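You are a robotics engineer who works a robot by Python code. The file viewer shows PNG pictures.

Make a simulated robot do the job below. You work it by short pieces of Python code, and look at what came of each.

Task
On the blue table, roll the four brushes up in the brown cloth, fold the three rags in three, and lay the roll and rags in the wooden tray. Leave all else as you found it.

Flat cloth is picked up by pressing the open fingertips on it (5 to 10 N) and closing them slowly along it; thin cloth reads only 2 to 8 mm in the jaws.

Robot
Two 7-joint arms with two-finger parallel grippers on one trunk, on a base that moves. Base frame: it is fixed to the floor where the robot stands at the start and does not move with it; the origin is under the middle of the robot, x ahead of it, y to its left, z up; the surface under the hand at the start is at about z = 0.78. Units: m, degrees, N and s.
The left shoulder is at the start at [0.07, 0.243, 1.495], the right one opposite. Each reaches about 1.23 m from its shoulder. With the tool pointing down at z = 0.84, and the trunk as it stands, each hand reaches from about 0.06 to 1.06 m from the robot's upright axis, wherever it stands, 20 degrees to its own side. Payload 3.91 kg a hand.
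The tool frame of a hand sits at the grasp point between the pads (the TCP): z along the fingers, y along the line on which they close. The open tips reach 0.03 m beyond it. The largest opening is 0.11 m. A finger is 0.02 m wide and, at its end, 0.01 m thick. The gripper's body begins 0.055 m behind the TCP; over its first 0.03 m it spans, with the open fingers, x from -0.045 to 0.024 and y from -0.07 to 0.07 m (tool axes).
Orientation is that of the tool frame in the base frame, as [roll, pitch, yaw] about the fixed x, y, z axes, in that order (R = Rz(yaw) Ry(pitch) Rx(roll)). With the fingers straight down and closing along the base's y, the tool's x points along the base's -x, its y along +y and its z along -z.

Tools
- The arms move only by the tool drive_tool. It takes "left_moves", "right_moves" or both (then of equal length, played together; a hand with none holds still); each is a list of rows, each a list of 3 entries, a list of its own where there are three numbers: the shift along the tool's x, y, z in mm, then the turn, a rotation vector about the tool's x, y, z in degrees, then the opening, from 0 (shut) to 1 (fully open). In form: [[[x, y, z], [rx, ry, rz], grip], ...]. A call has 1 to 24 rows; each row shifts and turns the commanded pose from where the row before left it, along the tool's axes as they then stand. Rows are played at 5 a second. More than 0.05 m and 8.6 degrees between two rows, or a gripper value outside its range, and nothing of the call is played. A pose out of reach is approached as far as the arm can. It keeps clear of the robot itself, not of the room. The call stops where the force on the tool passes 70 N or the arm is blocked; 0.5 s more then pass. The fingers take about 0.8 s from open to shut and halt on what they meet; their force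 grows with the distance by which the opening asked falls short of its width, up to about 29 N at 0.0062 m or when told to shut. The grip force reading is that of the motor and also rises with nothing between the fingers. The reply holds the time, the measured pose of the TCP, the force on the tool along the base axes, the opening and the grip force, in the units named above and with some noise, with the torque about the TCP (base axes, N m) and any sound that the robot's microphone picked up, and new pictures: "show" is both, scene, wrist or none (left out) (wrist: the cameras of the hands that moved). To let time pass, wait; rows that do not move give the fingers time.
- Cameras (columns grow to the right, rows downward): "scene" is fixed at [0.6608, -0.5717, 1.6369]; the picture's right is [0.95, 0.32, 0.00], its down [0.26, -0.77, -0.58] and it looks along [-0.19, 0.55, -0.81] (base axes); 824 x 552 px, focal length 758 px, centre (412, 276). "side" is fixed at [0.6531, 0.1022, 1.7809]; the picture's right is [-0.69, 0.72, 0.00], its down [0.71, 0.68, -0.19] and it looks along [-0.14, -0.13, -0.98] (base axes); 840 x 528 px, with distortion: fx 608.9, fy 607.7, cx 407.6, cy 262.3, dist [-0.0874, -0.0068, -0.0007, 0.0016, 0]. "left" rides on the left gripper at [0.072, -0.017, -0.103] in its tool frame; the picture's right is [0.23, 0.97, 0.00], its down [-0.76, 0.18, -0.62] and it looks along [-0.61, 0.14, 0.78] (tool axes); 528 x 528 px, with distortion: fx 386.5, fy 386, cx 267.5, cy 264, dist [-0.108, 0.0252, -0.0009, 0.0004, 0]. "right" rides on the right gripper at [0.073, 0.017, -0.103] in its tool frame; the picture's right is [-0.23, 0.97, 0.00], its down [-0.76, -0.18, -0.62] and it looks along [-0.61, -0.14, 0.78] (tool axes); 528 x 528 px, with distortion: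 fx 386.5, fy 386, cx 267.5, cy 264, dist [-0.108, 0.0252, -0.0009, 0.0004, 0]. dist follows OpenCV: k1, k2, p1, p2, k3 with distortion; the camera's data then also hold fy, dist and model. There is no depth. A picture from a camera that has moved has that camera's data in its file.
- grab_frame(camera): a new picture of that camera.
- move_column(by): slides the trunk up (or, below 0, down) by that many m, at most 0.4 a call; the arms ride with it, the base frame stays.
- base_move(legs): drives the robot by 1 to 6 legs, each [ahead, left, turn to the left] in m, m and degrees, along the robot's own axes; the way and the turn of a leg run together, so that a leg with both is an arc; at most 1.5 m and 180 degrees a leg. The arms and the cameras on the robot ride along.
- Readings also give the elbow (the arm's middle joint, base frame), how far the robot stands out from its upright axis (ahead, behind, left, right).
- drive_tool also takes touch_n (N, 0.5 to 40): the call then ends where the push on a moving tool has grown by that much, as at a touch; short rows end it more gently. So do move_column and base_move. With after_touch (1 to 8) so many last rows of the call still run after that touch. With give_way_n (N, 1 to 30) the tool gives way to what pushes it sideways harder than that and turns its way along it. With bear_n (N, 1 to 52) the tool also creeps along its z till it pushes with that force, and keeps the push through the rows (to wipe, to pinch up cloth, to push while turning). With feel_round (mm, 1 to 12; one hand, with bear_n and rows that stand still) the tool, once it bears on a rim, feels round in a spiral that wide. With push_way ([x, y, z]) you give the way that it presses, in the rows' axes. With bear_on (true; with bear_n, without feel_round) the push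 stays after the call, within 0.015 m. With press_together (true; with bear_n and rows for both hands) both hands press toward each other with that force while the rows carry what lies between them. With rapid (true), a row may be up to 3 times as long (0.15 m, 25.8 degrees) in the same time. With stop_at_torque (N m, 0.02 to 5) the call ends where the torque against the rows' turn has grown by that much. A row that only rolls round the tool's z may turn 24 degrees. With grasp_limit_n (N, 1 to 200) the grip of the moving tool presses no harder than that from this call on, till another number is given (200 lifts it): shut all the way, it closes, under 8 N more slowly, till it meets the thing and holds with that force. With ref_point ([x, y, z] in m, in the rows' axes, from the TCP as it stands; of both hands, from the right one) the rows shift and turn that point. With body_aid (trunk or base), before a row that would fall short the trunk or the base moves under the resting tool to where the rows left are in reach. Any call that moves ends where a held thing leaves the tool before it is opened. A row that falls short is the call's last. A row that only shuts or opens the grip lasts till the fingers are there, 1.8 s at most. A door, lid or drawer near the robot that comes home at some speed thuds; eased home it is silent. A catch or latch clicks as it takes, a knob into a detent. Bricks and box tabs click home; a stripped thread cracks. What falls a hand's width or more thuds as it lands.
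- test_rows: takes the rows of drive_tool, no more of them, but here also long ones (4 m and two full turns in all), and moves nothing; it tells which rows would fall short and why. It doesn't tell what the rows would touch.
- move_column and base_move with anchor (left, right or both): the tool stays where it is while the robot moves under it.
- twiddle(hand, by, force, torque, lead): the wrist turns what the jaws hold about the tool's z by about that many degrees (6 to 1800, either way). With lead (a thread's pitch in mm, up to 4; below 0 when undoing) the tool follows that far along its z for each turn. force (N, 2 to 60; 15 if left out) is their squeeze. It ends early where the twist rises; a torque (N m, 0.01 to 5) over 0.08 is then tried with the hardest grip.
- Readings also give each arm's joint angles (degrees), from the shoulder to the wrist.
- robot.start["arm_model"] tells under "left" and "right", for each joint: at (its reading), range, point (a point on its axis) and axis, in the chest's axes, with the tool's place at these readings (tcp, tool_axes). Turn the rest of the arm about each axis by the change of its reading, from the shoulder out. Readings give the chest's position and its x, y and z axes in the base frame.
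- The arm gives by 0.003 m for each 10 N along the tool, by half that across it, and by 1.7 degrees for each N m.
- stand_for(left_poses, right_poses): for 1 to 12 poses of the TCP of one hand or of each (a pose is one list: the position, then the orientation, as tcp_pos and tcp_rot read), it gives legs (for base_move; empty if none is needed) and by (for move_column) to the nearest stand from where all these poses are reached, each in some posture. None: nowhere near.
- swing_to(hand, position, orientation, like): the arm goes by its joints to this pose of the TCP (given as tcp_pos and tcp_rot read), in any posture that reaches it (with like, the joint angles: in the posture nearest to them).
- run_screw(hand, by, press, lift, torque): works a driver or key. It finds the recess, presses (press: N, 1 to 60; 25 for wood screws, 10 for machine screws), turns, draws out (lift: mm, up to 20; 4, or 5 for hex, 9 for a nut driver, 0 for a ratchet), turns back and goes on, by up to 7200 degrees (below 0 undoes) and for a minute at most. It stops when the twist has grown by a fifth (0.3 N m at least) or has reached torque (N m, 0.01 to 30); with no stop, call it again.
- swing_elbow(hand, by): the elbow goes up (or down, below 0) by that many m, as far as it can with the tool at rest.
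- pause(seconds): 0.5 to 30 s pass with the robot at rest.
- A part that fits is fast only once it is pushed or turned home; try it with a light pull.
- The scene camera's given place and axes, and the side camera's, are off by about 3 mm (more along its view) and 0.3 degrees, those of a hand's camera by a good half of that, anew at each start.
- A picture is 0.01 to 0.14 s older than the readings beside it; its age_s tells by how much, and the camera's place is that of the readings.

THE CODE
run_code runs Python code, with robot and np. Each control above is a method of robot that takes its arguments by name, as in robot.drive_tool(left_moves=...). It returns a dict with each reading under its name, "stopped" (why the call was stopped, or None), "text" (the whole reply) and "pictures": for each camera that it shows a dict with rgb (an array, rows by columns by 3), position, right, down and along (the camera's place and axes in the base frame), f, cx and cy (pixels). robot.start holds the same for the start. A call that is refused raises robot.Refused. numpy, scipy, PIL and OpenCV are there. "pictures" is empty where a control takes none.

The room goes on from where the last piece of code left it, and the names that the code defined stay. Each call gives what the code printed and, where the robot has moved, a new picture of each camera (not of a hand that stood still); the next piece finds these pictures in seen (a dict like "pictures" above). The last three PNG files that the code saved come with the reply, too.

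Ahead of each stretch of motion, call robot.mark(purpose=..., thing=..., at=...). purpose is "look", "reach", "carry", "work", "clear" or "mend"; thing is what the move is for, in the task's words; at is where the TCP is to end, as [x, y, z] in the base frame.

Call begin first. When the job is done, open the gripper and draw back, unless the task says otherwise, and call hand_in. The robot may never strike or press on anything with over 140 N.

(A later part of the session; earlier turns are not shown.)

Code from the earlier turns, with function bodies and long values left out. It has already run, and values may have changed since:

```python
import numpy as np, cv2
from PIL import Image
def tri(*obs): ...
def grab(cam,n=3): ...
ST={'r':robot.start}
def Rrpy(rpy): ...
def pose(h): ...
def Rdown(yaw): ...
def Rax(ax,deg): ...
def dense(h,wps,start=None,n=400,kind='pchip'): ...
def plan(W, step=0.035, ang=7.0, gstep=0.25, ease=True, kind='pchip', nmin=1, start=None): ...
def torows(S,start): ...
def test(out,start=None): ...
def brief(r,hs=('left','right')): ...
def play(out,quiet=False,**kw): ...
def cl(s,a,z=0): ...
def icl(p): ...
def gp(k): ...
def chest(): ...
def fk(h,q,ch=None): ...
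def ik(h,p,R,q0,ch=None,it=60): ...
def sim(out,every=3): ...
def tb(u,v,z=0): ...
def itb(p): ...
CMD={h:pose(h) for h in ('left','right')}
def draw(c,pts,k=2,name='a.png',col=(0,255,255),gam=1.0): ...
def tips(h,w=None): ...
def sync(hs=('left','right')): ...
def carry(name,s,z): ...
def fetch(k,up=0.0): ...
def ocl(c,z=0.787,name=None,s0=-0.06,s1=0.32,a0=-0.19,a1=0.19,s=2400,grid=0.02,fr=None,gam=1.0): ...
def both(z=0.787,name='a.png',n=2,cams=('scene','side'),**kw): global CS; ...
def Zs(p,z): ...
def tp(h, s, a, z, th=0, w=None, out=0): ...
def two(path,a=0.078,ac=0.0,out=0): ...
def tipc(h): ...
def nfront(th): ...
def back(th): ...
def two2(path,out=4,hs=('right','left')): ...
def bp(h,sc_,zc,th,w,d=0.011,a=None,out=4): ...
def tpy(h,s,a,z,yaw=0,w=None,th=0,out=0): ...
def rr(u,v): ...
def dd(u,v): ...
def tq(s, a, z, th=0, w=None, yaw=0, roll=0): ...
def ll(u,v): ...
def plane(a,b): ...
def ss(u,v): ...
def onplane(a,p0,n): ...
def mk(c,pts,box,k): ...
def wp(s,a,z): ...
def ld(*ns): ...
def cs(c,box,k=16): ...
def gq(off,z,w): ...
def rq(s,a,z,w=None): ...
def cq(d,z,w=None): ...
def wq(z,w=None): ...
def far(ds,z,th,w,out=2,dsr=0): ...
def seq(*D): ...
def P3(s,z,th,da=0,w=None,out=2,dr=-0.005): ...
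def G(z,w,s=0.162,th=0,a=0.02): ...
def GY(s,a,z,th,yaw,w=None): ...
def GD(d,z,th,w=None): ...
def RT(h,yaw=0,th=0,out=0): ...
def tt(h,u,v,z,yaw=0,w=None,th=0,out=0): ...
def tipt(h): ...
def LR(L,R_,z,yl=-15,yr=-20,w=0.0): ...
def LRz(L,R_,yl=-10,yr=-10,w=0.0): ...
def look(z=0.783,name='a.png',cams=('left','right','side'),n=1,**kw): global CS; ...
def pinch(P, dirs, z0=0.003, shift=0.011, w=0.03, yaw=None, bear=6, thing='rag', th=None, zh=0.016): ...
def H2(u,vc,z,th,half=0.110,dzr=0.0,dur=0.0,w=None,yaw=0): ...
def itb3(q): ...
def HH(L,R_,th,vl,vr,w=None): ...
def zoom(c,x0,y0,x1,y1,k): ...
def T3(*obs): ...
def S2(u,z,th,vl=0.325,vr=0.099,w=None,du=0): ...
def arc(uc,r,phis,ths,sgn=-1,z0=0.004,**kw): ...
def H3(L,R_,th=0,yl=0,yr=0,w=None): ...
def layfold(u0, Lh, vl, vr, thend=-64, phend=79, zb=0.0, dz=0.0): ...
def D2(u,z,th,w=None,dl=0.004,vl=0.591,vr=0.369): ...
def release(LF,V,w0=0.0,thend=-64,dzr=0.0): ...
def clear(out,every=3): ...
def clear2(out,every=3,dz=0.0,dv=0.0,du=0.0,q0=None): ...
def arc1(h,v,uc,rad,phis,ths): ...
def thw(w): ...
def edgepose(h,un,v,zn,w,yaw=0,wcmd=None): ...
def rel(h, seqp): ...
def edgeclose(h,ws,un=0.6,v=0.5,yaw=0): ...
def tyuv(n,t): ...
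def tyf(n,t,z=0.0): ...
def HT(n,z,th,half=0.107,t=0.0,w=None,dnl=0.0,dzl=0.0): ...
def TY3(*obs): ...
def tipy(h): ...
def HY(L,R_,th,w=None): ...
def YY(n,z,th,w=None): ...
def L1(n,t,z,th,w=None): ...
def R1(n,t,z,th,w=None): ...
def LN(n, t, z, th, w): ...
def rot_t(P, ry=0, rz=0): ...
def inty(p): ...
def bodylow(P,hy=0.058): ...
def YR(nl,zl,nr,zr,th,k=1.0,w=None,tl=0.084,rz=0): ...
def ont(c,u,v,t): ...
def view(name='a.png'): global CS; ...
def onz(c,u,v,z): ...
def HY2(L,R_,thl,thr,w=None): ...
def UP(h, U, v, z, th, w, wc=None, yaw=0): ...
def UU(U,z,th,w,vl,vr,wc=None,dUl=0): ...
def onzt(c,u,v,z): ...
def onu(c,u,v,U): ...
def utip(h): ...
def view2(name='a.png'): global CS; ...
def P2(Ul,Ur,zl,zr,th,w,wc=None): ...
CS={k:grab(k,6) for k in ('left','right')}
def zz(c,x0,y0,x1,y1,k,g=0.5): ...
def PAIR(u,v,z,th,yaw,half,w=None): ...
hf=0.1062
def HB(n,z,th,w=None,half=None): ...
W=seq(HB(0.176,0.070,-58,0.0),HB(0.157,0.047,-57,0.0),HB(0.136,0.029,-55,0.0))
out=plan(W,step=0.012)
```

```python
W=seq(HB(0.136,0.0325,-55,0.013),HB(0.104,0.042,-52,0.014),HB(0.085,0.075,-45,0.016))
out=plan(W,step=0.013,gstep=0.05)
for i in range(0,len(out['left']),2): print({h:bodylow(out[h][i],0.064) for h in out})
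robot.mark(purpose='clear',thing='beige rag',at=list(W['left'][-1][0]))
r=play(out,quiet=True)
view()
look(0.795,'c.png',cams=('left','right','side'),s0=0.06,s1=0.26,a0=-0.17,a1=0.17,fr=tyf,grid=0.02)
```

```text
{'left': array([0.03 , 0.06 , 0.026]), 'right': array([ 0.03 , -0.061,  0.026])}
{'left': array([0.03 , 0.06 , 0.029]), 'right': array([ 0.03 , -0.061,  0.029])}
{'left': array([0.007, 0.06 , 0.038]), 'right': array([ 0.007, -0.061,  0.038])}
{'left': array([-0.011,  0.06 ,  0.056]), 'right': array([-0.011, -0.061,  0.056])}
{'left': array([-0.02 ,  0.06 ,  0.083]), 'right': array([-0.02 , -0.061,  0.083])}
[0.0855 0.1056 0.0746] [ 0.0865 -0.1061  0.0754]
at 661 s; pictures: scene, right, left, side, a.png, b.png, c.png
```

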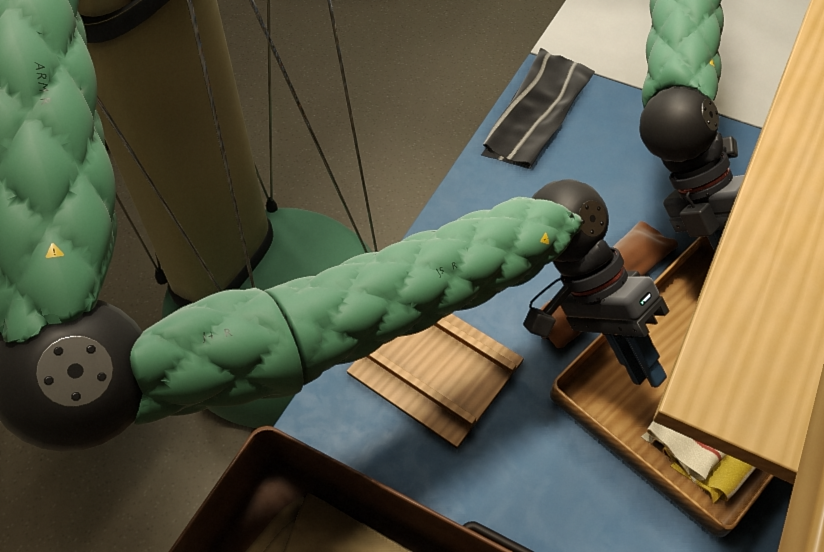

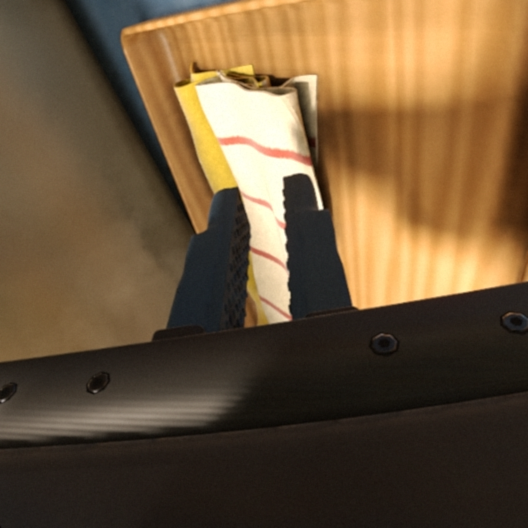

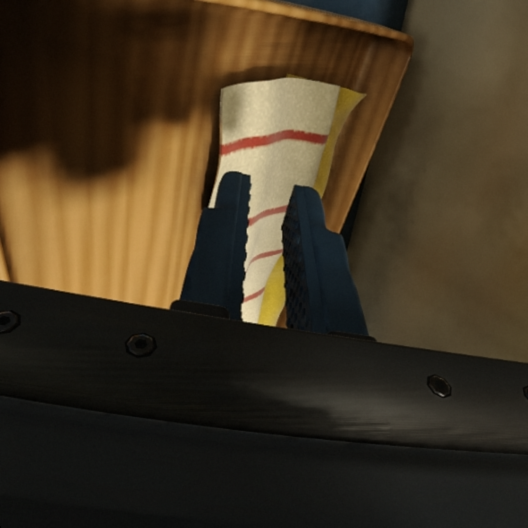

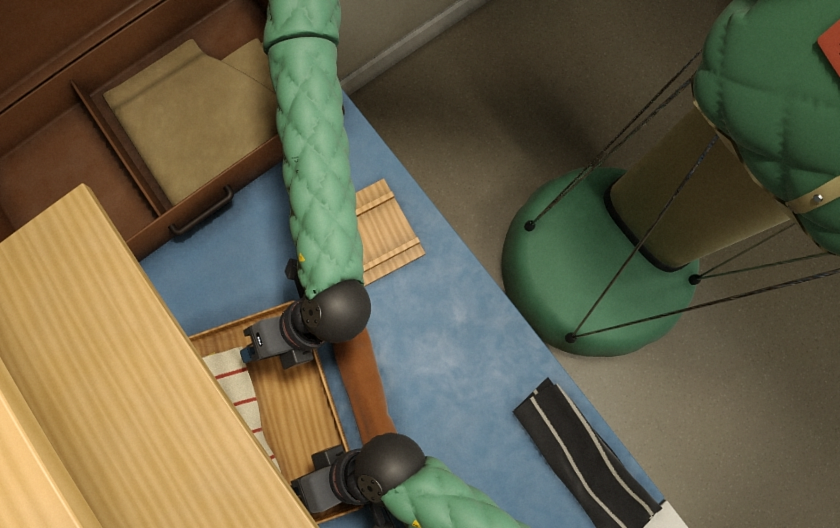

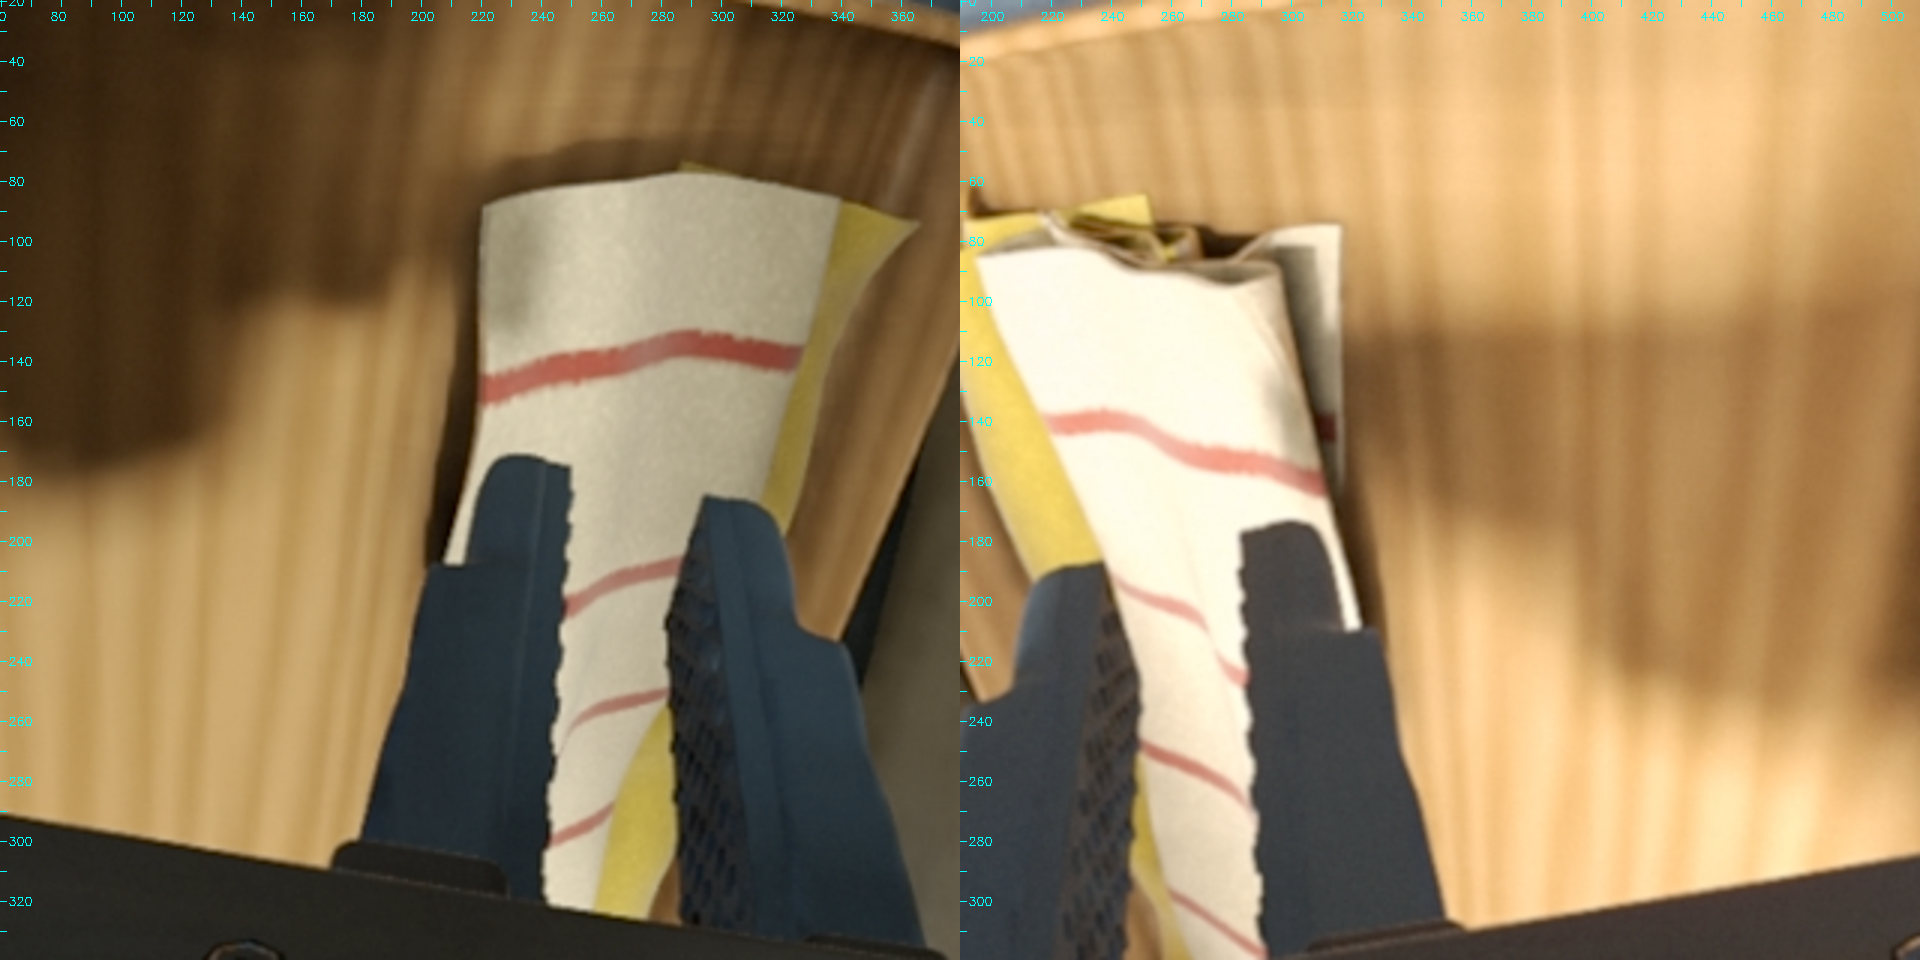

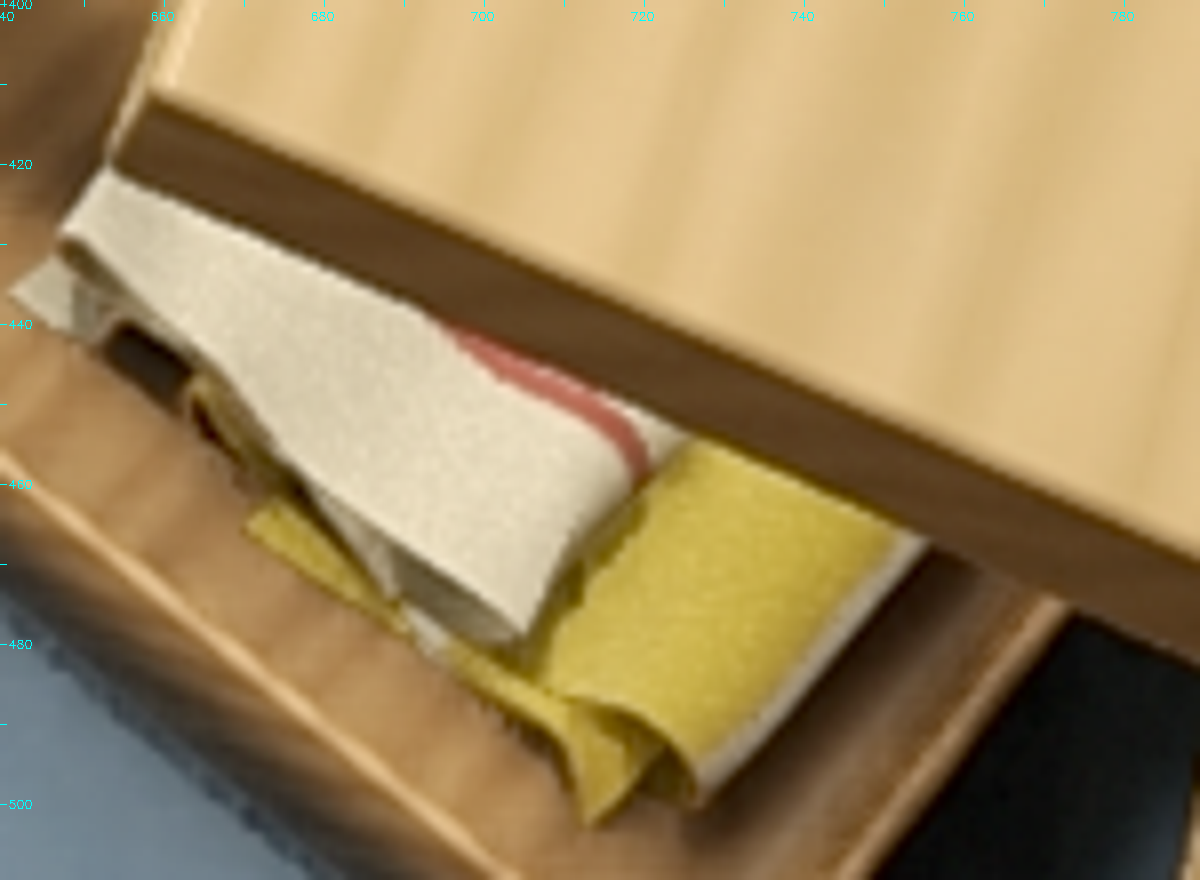

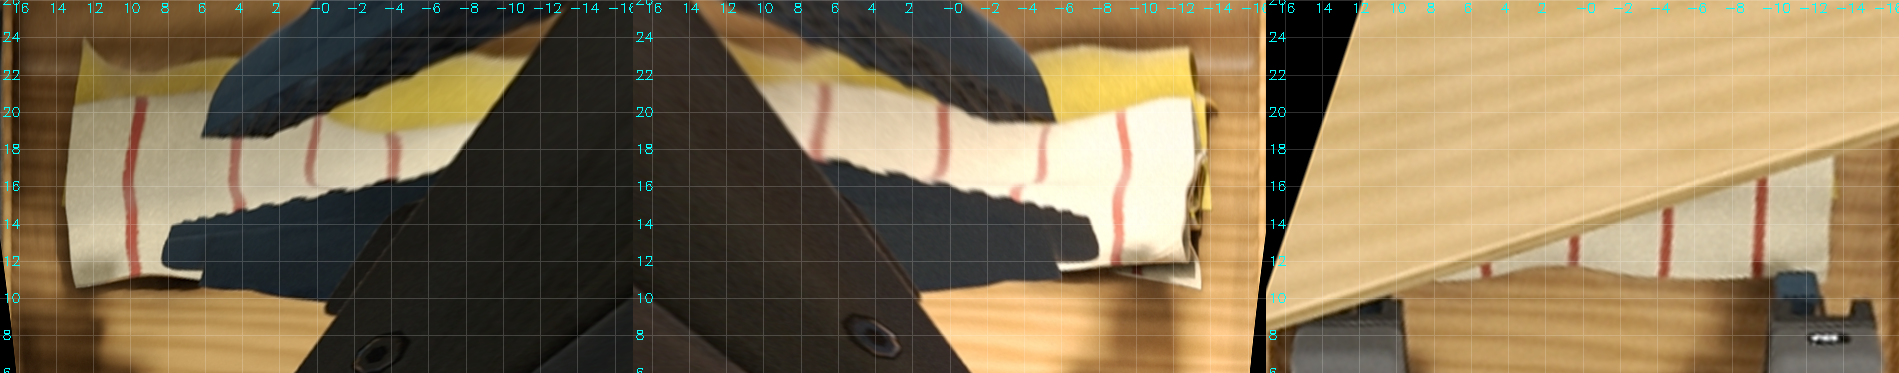

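```python
vl,vr=0.587,0.374
W=seq(H3((0.70,0.33,0.10),(0.675,0.12,0.10),th=-44,w=0.03),UU(0.53,0.125,-46,0.08,0.52,0.305),UU(0.473,0.09,-48,0.094,0.58,0.367),UU(0.469,0.045,-48,0.094,vl,vr))
W2=seq(UU(0.469,0.003,-48,0.094,vl,vr),UU(0.4165,0.003,-48,0.094,vl,vr),UU(0.415,0.008,-66,0.045,vl,vr),UU(0.412,0.005,-74,0.004,vl,vr),PAIR(0.43,0.475,0.07,-72,0,0.1065,0.0))
Wa={h:W[h]+W2[h] for h in W}
o2=plan(Wa,step=0.045); clear2(o2,every=3)
rows={h+'_moves':torows([(p,R,w/0.11) for p,R,w in Wa[h]],CMD[h]) for h in W}
print(robot.test_rows(**rows)['text'])
```

```text
left 0 elb [0.517 0.725 1.177] wr [0.687 0.283 1.016] dmin 0.155 s 0.95 [ 65.  27. -98.  95.  18. -56. -10.] 0.0
left 3 elb [0.471 0.789 1.163] wr [0.57  0.315 1.037] dmin 0.238 s 1.0 [ 61.  35. -97. 112.  12. -75.   2.] 0.0
left 6 elb [0.402 0.875 1.172] wr [0.468 0.397 1.037] dmin 0.333 s 1.0 [  57.   46. -101.  125.    5.  -78.    6.] 0.0
left 9 elb [0.306 0.958 1.204] wr [0.372 0.493 1.032] dmin 0.427 s 1.0 [  53.   59. -105.  134.   -6.  -75.    9.] 0.0
left 12 elb [0.212 1.007 1.236] wr [0.279 0.578 0.986] dmin 0.529 s 0.95 [  46.   70. -111.  135.  -24.  -68.   16.] 0.0
left 15 elb [0.21  0.991 1.191] wr [0.231 0.587 0.895] dmin 0.572 s 0.325 [  38.   66. -113.  127.  -34.  -68.   24.] 0.0
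left 18 elb [0.203 0.981 1.165] wr [0.205 0.587 0.856] dmin 0.584 s 0.1 [  34.   64. -113.  123.  -54.  -78.   32.] 0.0
left 21 elb [0.199 0.991 1.185] wr [0.214 0.583 0.894] dmin 0.585 s 0.275 [  35.   66. -112.  128.  -59.  -81.   30.] 0.0
left 22 elb [0.197 0.997 1.197] wr [0.221 0.582 0.918] dmin 0.582 s 0.4 [  36.   67. -112.  130.  -56.  -80.   28.] 0.0
right 0 elb [ 0.373 -0.337  1.122] wr [0.63  0.08  1.016] dmin 0.197 s 1.0 [ 46.  46. -78. 108.  10. -73.  -3.] 0.0
right 3 elb [ 0.358 -0.351  1.125] wr [0.541 0.106 1.037] dmin 0.265 s 1.0 [ 45.  48. -81. 119.   8. -72.  -8.] 0.0
right 6 elb [ 0.365 -0.306  1.078] wr [0.456 0.184 1.037] dmin 0.345 s 1.0 [ 42.  42. -84. 125.   1. -83.  -4.] 0.0
right 9 elb [ 0.372 -0.223  1.016] wr [0.371 0.277 1.031] dmin 0.429 s 1.0 [ 38.  31. -88. 127.  -7. -96.  -2.] 0.0
right 12 elb [ 0.352 -0.129  0.956] wr [0.279 0.365 0.986] dmin 0.47 s 0.0 [  33.   21.  -95.  122.  -18. -103.    2.] 0.0
right 15 elb [ 0.312 -0.119  0.93 ] wr [0.231 0.374 0.895] dmin 0.518 s 0.0 [  28.   19. -100.  114.  -24.  -98.    7.] 0.0
right 18 elb [ 0.322 -0.107  0.932] wr [0.205 0.374 0.856] dmin 0.507 s 0.0 [  29.   18. -106.  110.  -41. -102.   11.] 0.0
right 21 elb [ 0.347 -0.11   0.946] wr [0.214 0.37  0.894] dmin 0.479 s 0.0 [  32.   18. -107.  115.  -46. -106.    7.] 0.0
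right 22 elb [ 0.353 -0.113  0.951] wr [0.221 0.368 0.918] dmin 0.471 s 0.0 [  33.   19. -106.  117.  -44. -106.    6.] 0.0
every row is in reach
at 661 s; pictures: scene, side
```

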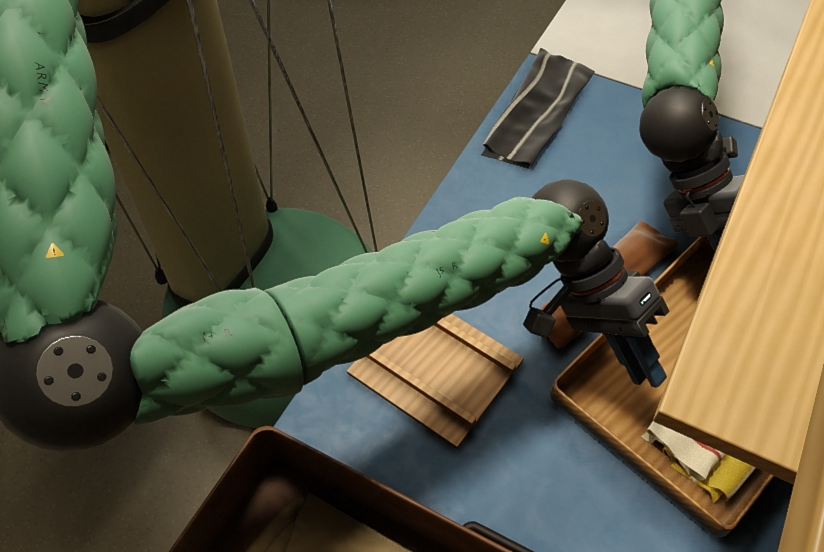

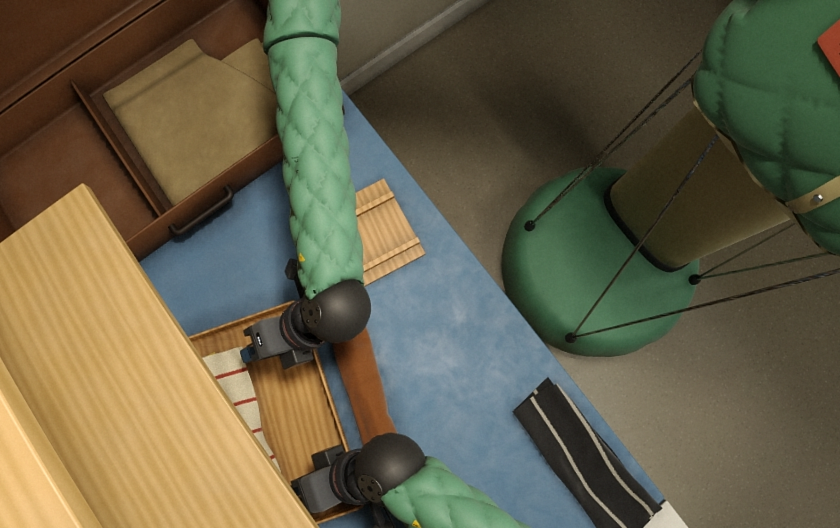

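```python
out=plan(W,step=0.04)
print(len(out['left']))
robot.mark(purpose='reach',thing='dark rag',at=list(W['left'][-1][0]))
r=play(out)
print(utip('left'),utip('right'))
view2()
Image.fromarray(np.hstack([ocl(CS[k],0.78,s0=0.38,s1=0.56,a0=a,a1=a+0.2,s=4500,fr=tb,gam=0.8,grid=0.01) for k,a in (('left',0.47),('right',0.30))])).save('b.png')
```

```text
17
  err left [ 0.  -1.  -0.4] 0.37
  err right [ 0.9 -0.5  1.2] 0.3
t 665.6 stopped: None
  left pos [0.5047, 0.5112, 0.8097] rot [132.3, 0.2, 80.6] F [-0.1, 0.3, 0.5] w 0.0944 gf 0.1 elb [0.375, 0.952, 1.214] q [43.0, 67.8, -111.8, 130.7, -27.4, -67.2, 19.6]
  right pos [0.4711, 0.3015, 0.8113] rot [-132.3, 0.0, -99.3] F [0.6, -0.4, 0.8] w 0.0939 gf 0.1 elb [0.316, -0.178, 0.948] q [31.2, 20.3, -97.4, 117.6, -19.5, -99.3, 4.6]
  > left joints allow a turn about the tool's z of: [210.0, -280.0]
  > right joints allow a turn about the tool's z of: [200.0, -240.0]
(array([0.4694, 0.586 , 0.0444]), array([ 0.4059,  0.5859, -0.0254])) (array([0.47  , 0.3737, 0.0458]), array([ 0.4068,  0.3737, -0.0236]))
at 666 s; pictures: scene, right, left, side, a.png, b.png
```

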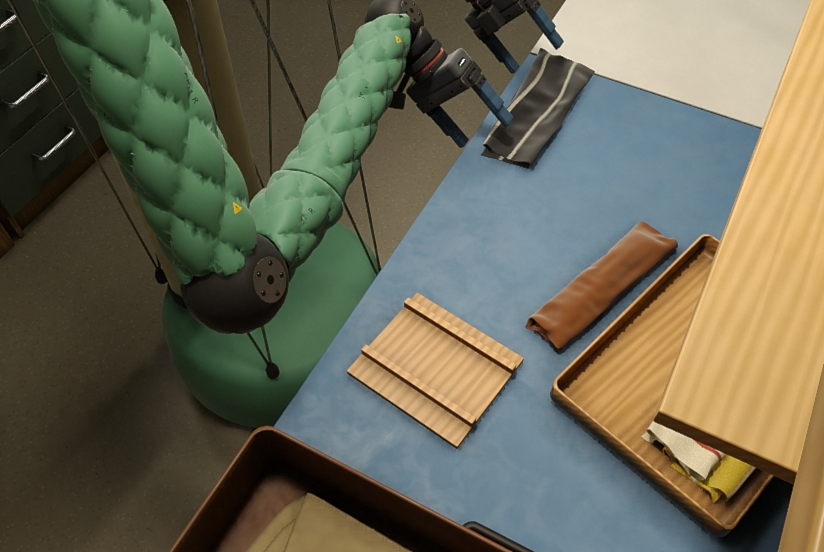

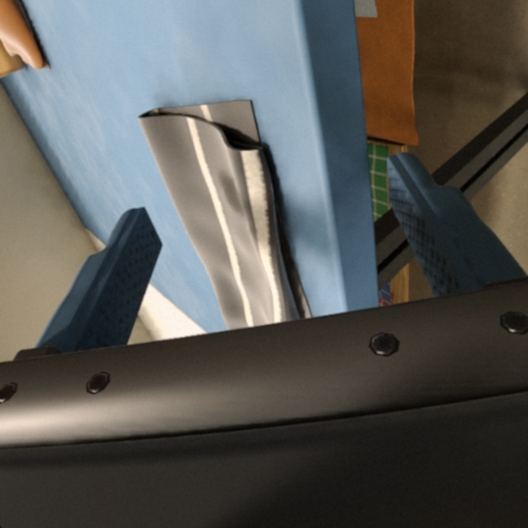

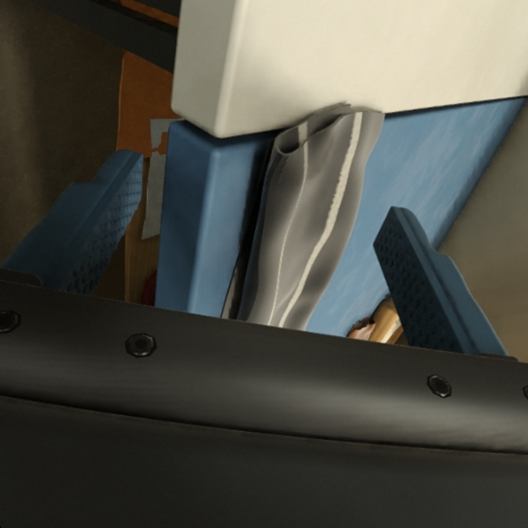

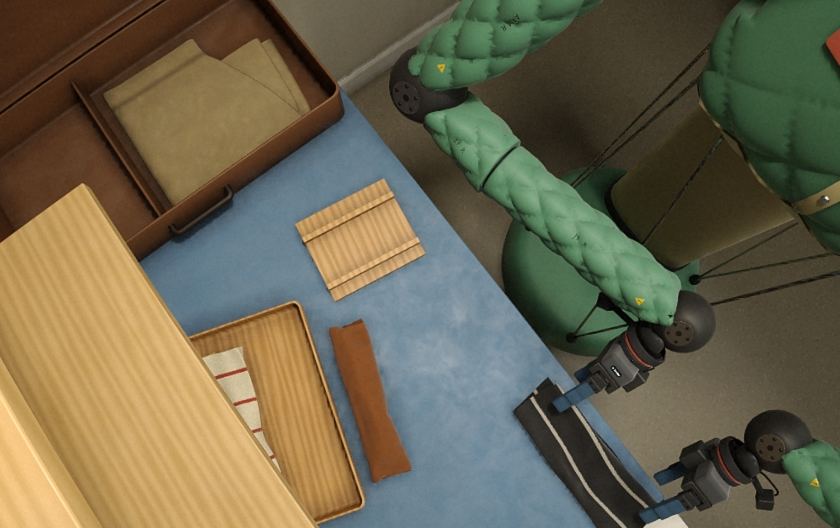

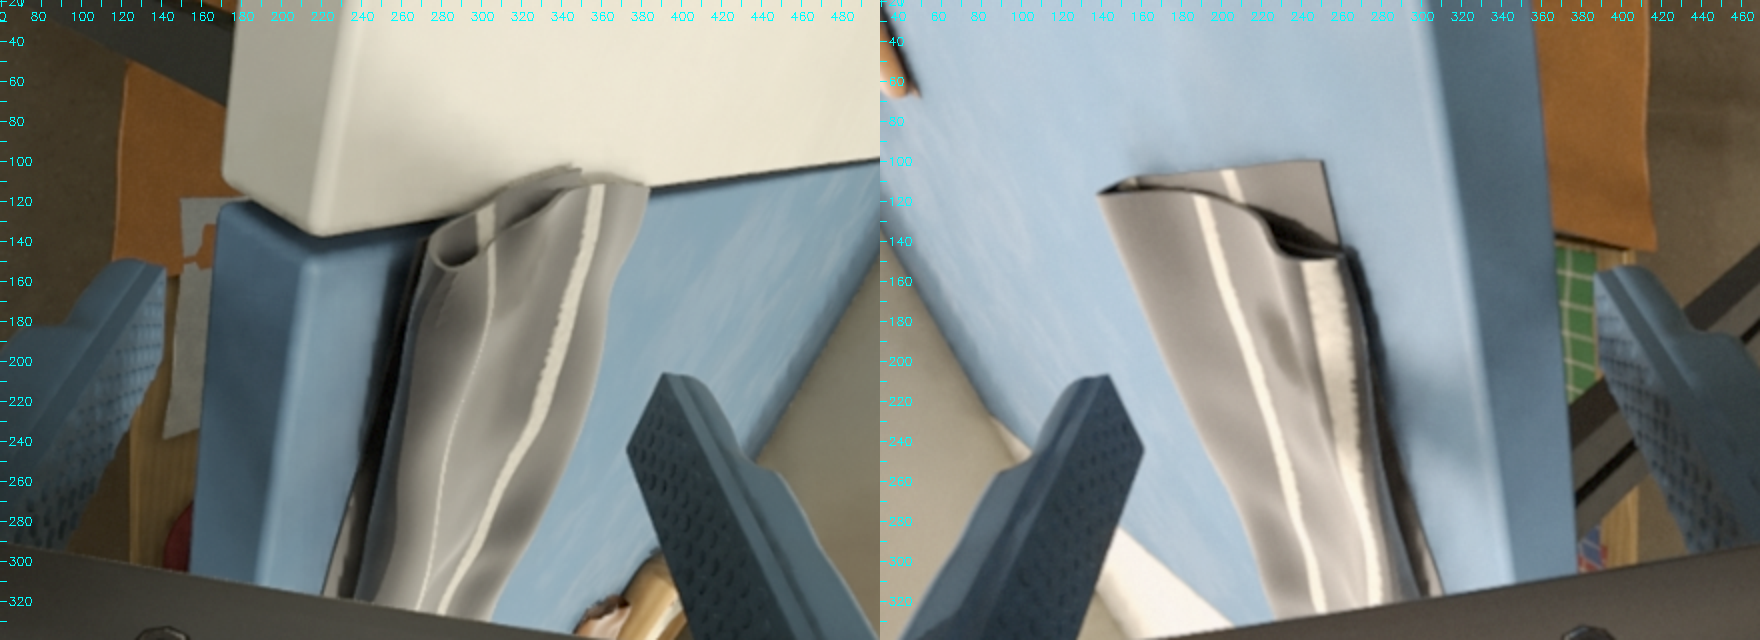

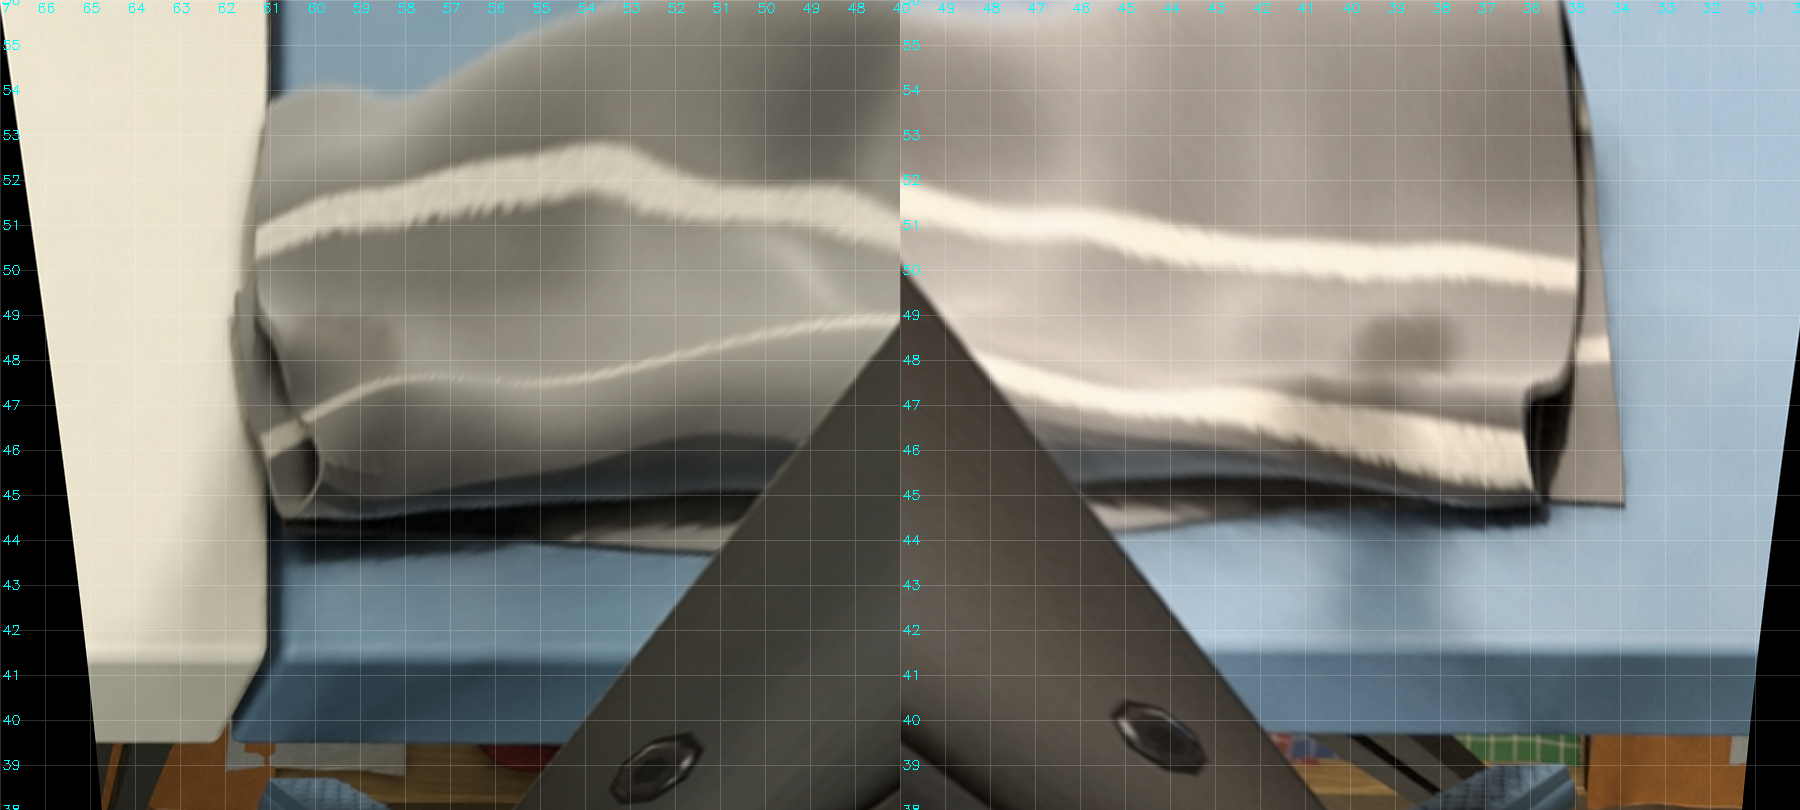

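```python
zl,zr=0.0026,0.0013
W=seq(P2(0.469,0.469,0.02,0.02,-48,0.094),P2(0.469,0.469,zl,zr,-48,0.094))
robot.mark(purpose='reach',thing='dark rag',at=list(W['left'][-1][0]))
r=play(plan(W,step=0.011),quiet=True)
robot.mark(purpose='work',thing='dark rag',at=list(UU(0.4165,0.002,-48,0.094,vl,vr)['left'][0]))
for i in range(3):
    F={h:ST['r'][h+'_contact_force'][2] for h in ('left','right')}
    print(F,zl,zr,utip('left')[0],utip('right')[0])
    if min(F.values())>2.0: break
    if F['left']<=2.0: zl-=0.0012
    if F['right']<=2.0: zr-=0.0012
    r=play(plan(seq(P2(0.469,0.469,zl,zr,-48,0.094)),ease=False),quiet=True)
F={h:ST['r'][h+'_contact_force'][2] for h in ('left','right')}
if min(F.values())>2.0 and max(F.values())<12:
    o1=plan(seq(P2(0.4165,0.4165,zl,zr,-48,0.094)),step=0.010)
    r=play(o1)
    print(utip('left'),utip('right'))
view2()
```

```text
{'left': 3.1, 'right': 3.1} 0.0026 0.0013 [0.4697 0.5866 0.0032] [0.4693 0.3736 0.0031]
  err left [ 0.5 -0.6  0.4] 0.25
  err right [ 0.6 -0.4  1.6] 0.1
t 669.0 stopped: None
  left pos [0.4533, 0.5201, 0.7681] rot [132.1, 0.2, 80.6] F [0.3, 0.6, 3.2] w 0.0948 gf 0.8 elb [0.362, 0.946, 1.187] q [37.2, 66.1, -113.6, 127.9, -34.8, -69.5, 24.1]
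  right pos [0.419, 0.3101, 0.768] rot [-132.1, 0.0, -99.3] F [1.3, -0.3, 3.8] w 0.0943 gf 1.3 elb [0.286, -0.169, 0.93] q [27.5, 19.7, -101.3, 114.9, -24.3, -99.1, 8.1]
  > left joints allow a turn about the tool's z of: [210.0, -160.0]
  > right joints allow a turn about the tool's z of: [200.0, -230.0]
(array([0.4173, 0.5865, 0.0032]), array([ 0.3538,  0.5863, -0.0672])) (array([0.4172, 0.3737, 0.0029]), array([ 0.354 ,  0.3737, -0.0671]))
at 669 s; pictures: scene, right, left, side, a.png
```

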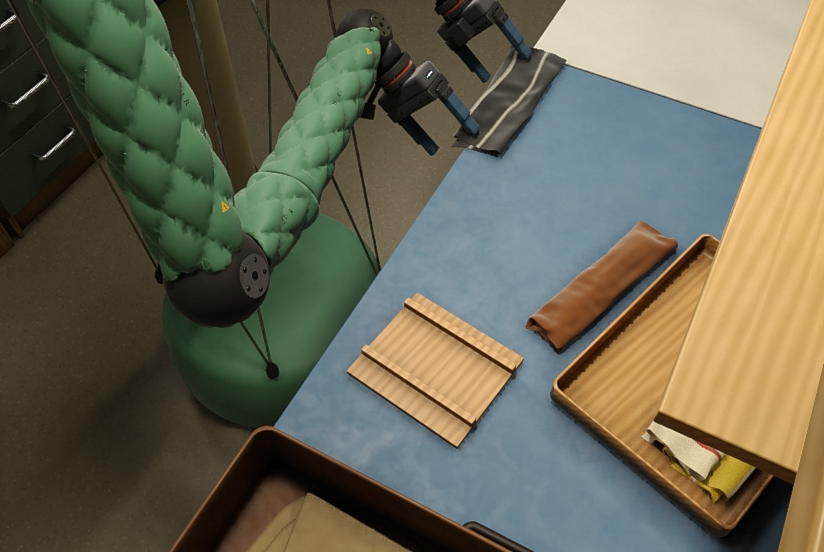

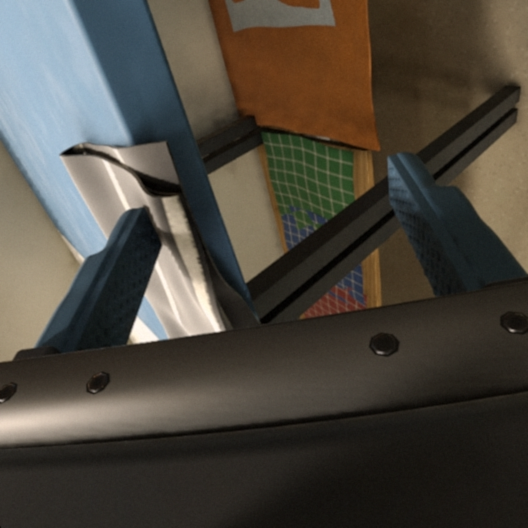

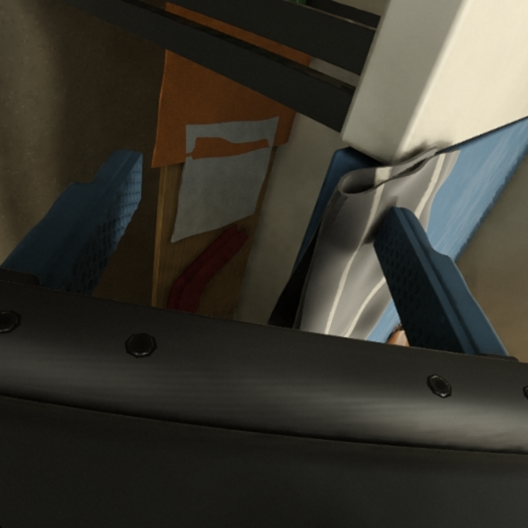

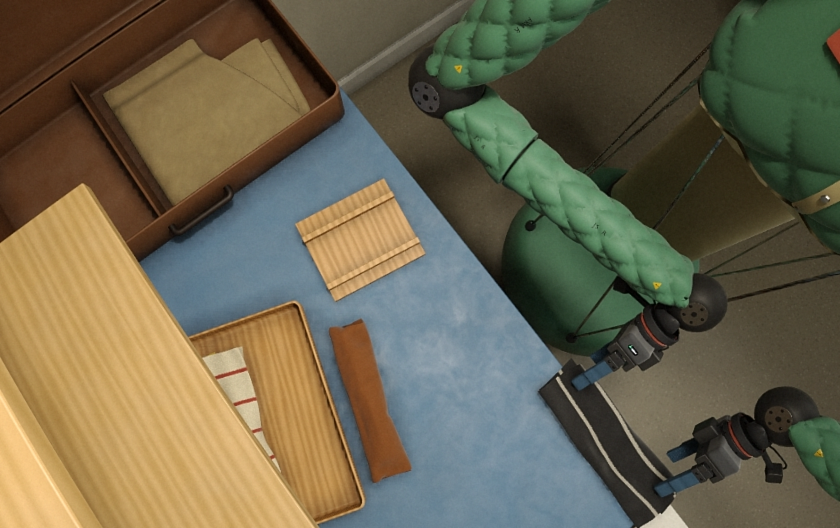

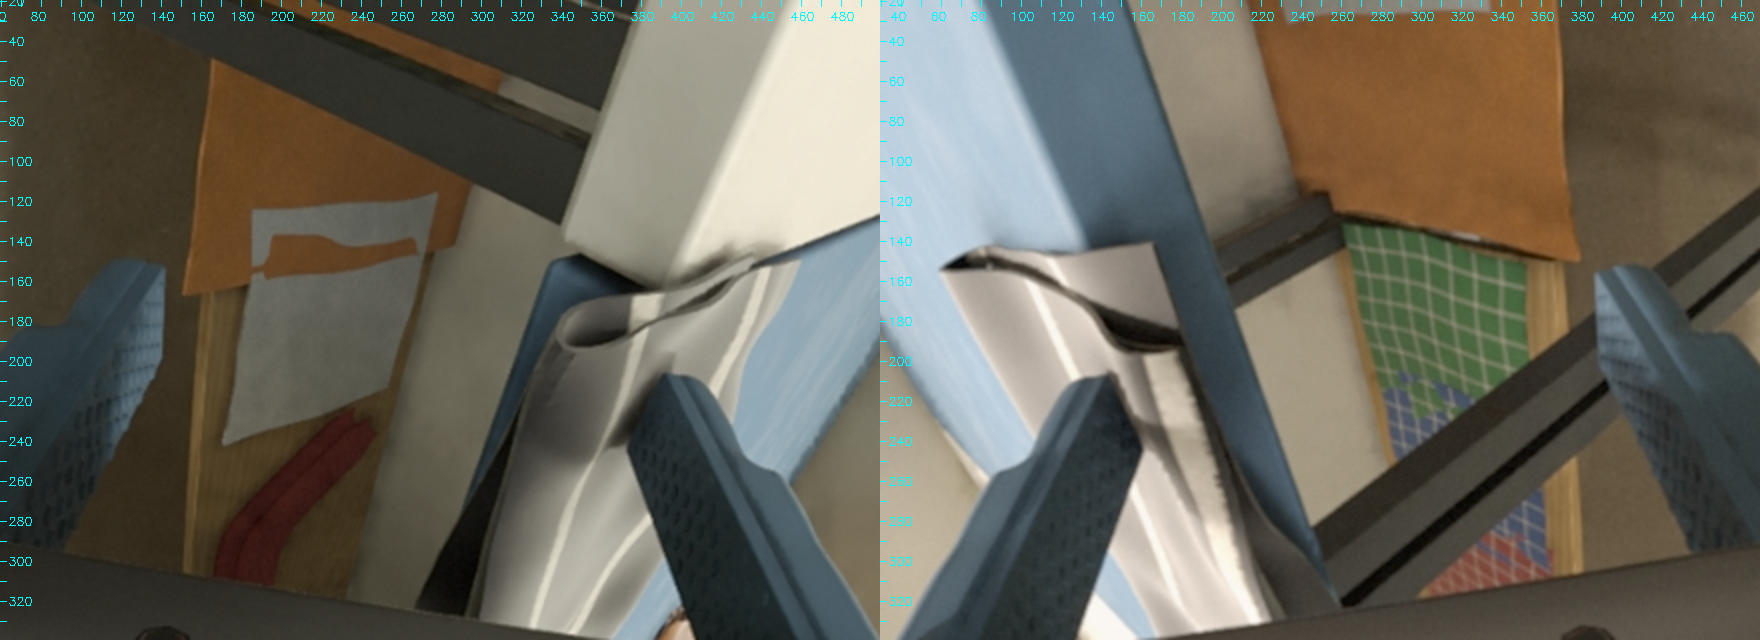

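```python
W=seq(P2(0.416,0.416,0.0075,0.0068,-54,0.08),P2(0.4145,0.415,0.008,0.0075,-66,0.045),P2(0.413,0.4135,0.007,0.0065,-72,0.02),P2(0.4115,0.412,0.006,0.005,-74,0.004,0.0))
out=plan(W,step=0.008,ang=4,gstep=0.085)
for h in out: out[h]=out[h]+[out[h][-1]]
print(len(out['left']))
robot.mark(purpose='work',thing='dark rag',at=list(W['left'][-1][0]))
r=play(out)
print(utip('left'),utip('right'))
view2()
Image.fromarray(np.vstack([ocl(CS[k],0.786,s0=0.36,s1=0.50,a0=0.32,a1=0.64,s=4000,fr=tb,gam=0.6,grid=0.01) for k in ('side','scene')])).save('c.png')
```

```text
13
  err left [ 1.1 -1.  -0. ] 0.25
  err right [ 0.4 -0.9  1.6] 0.33
t 672.1 stopped: None
  left pos [0.473, 0.5165, 0.7923] rot [106.2, 0.1, 80.6] F [-0.1, 0.7, 0.8] w 0.0111 gf 24.6 elb [0.358, 0.933, 1.156] q [32.8, 63.0, -113.3, 122.4, -61.6, -82.8, 33.2]
  right pos [0.4384, 0.3064, 0.7929] rot [-106.3, 0.1, -99.4] F [0.8, -0.7, 1.6] w 0.0032 gf 28.3 elb [0.266, -0.161, 0.919] q [25.0, 19.2, -103.0, 109.9, -52.7, -100.4, 7.7]
  > left joints allow a turn about the tool's z of: [210.0, -140.0]
  > right joints allow a turn about the tool's z of: [180.0, -190.0]
(array([0.4137, 0.5861, 0.0093]), array([ 0.4106,  0.5861, -0.0014])) (array([0.4124, 0.3732, 0.006 ]), array([0.4115, 0.3732, 0.0029]))
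at 672 s; pictures: scene, right, left, side, a.png, c.png
```

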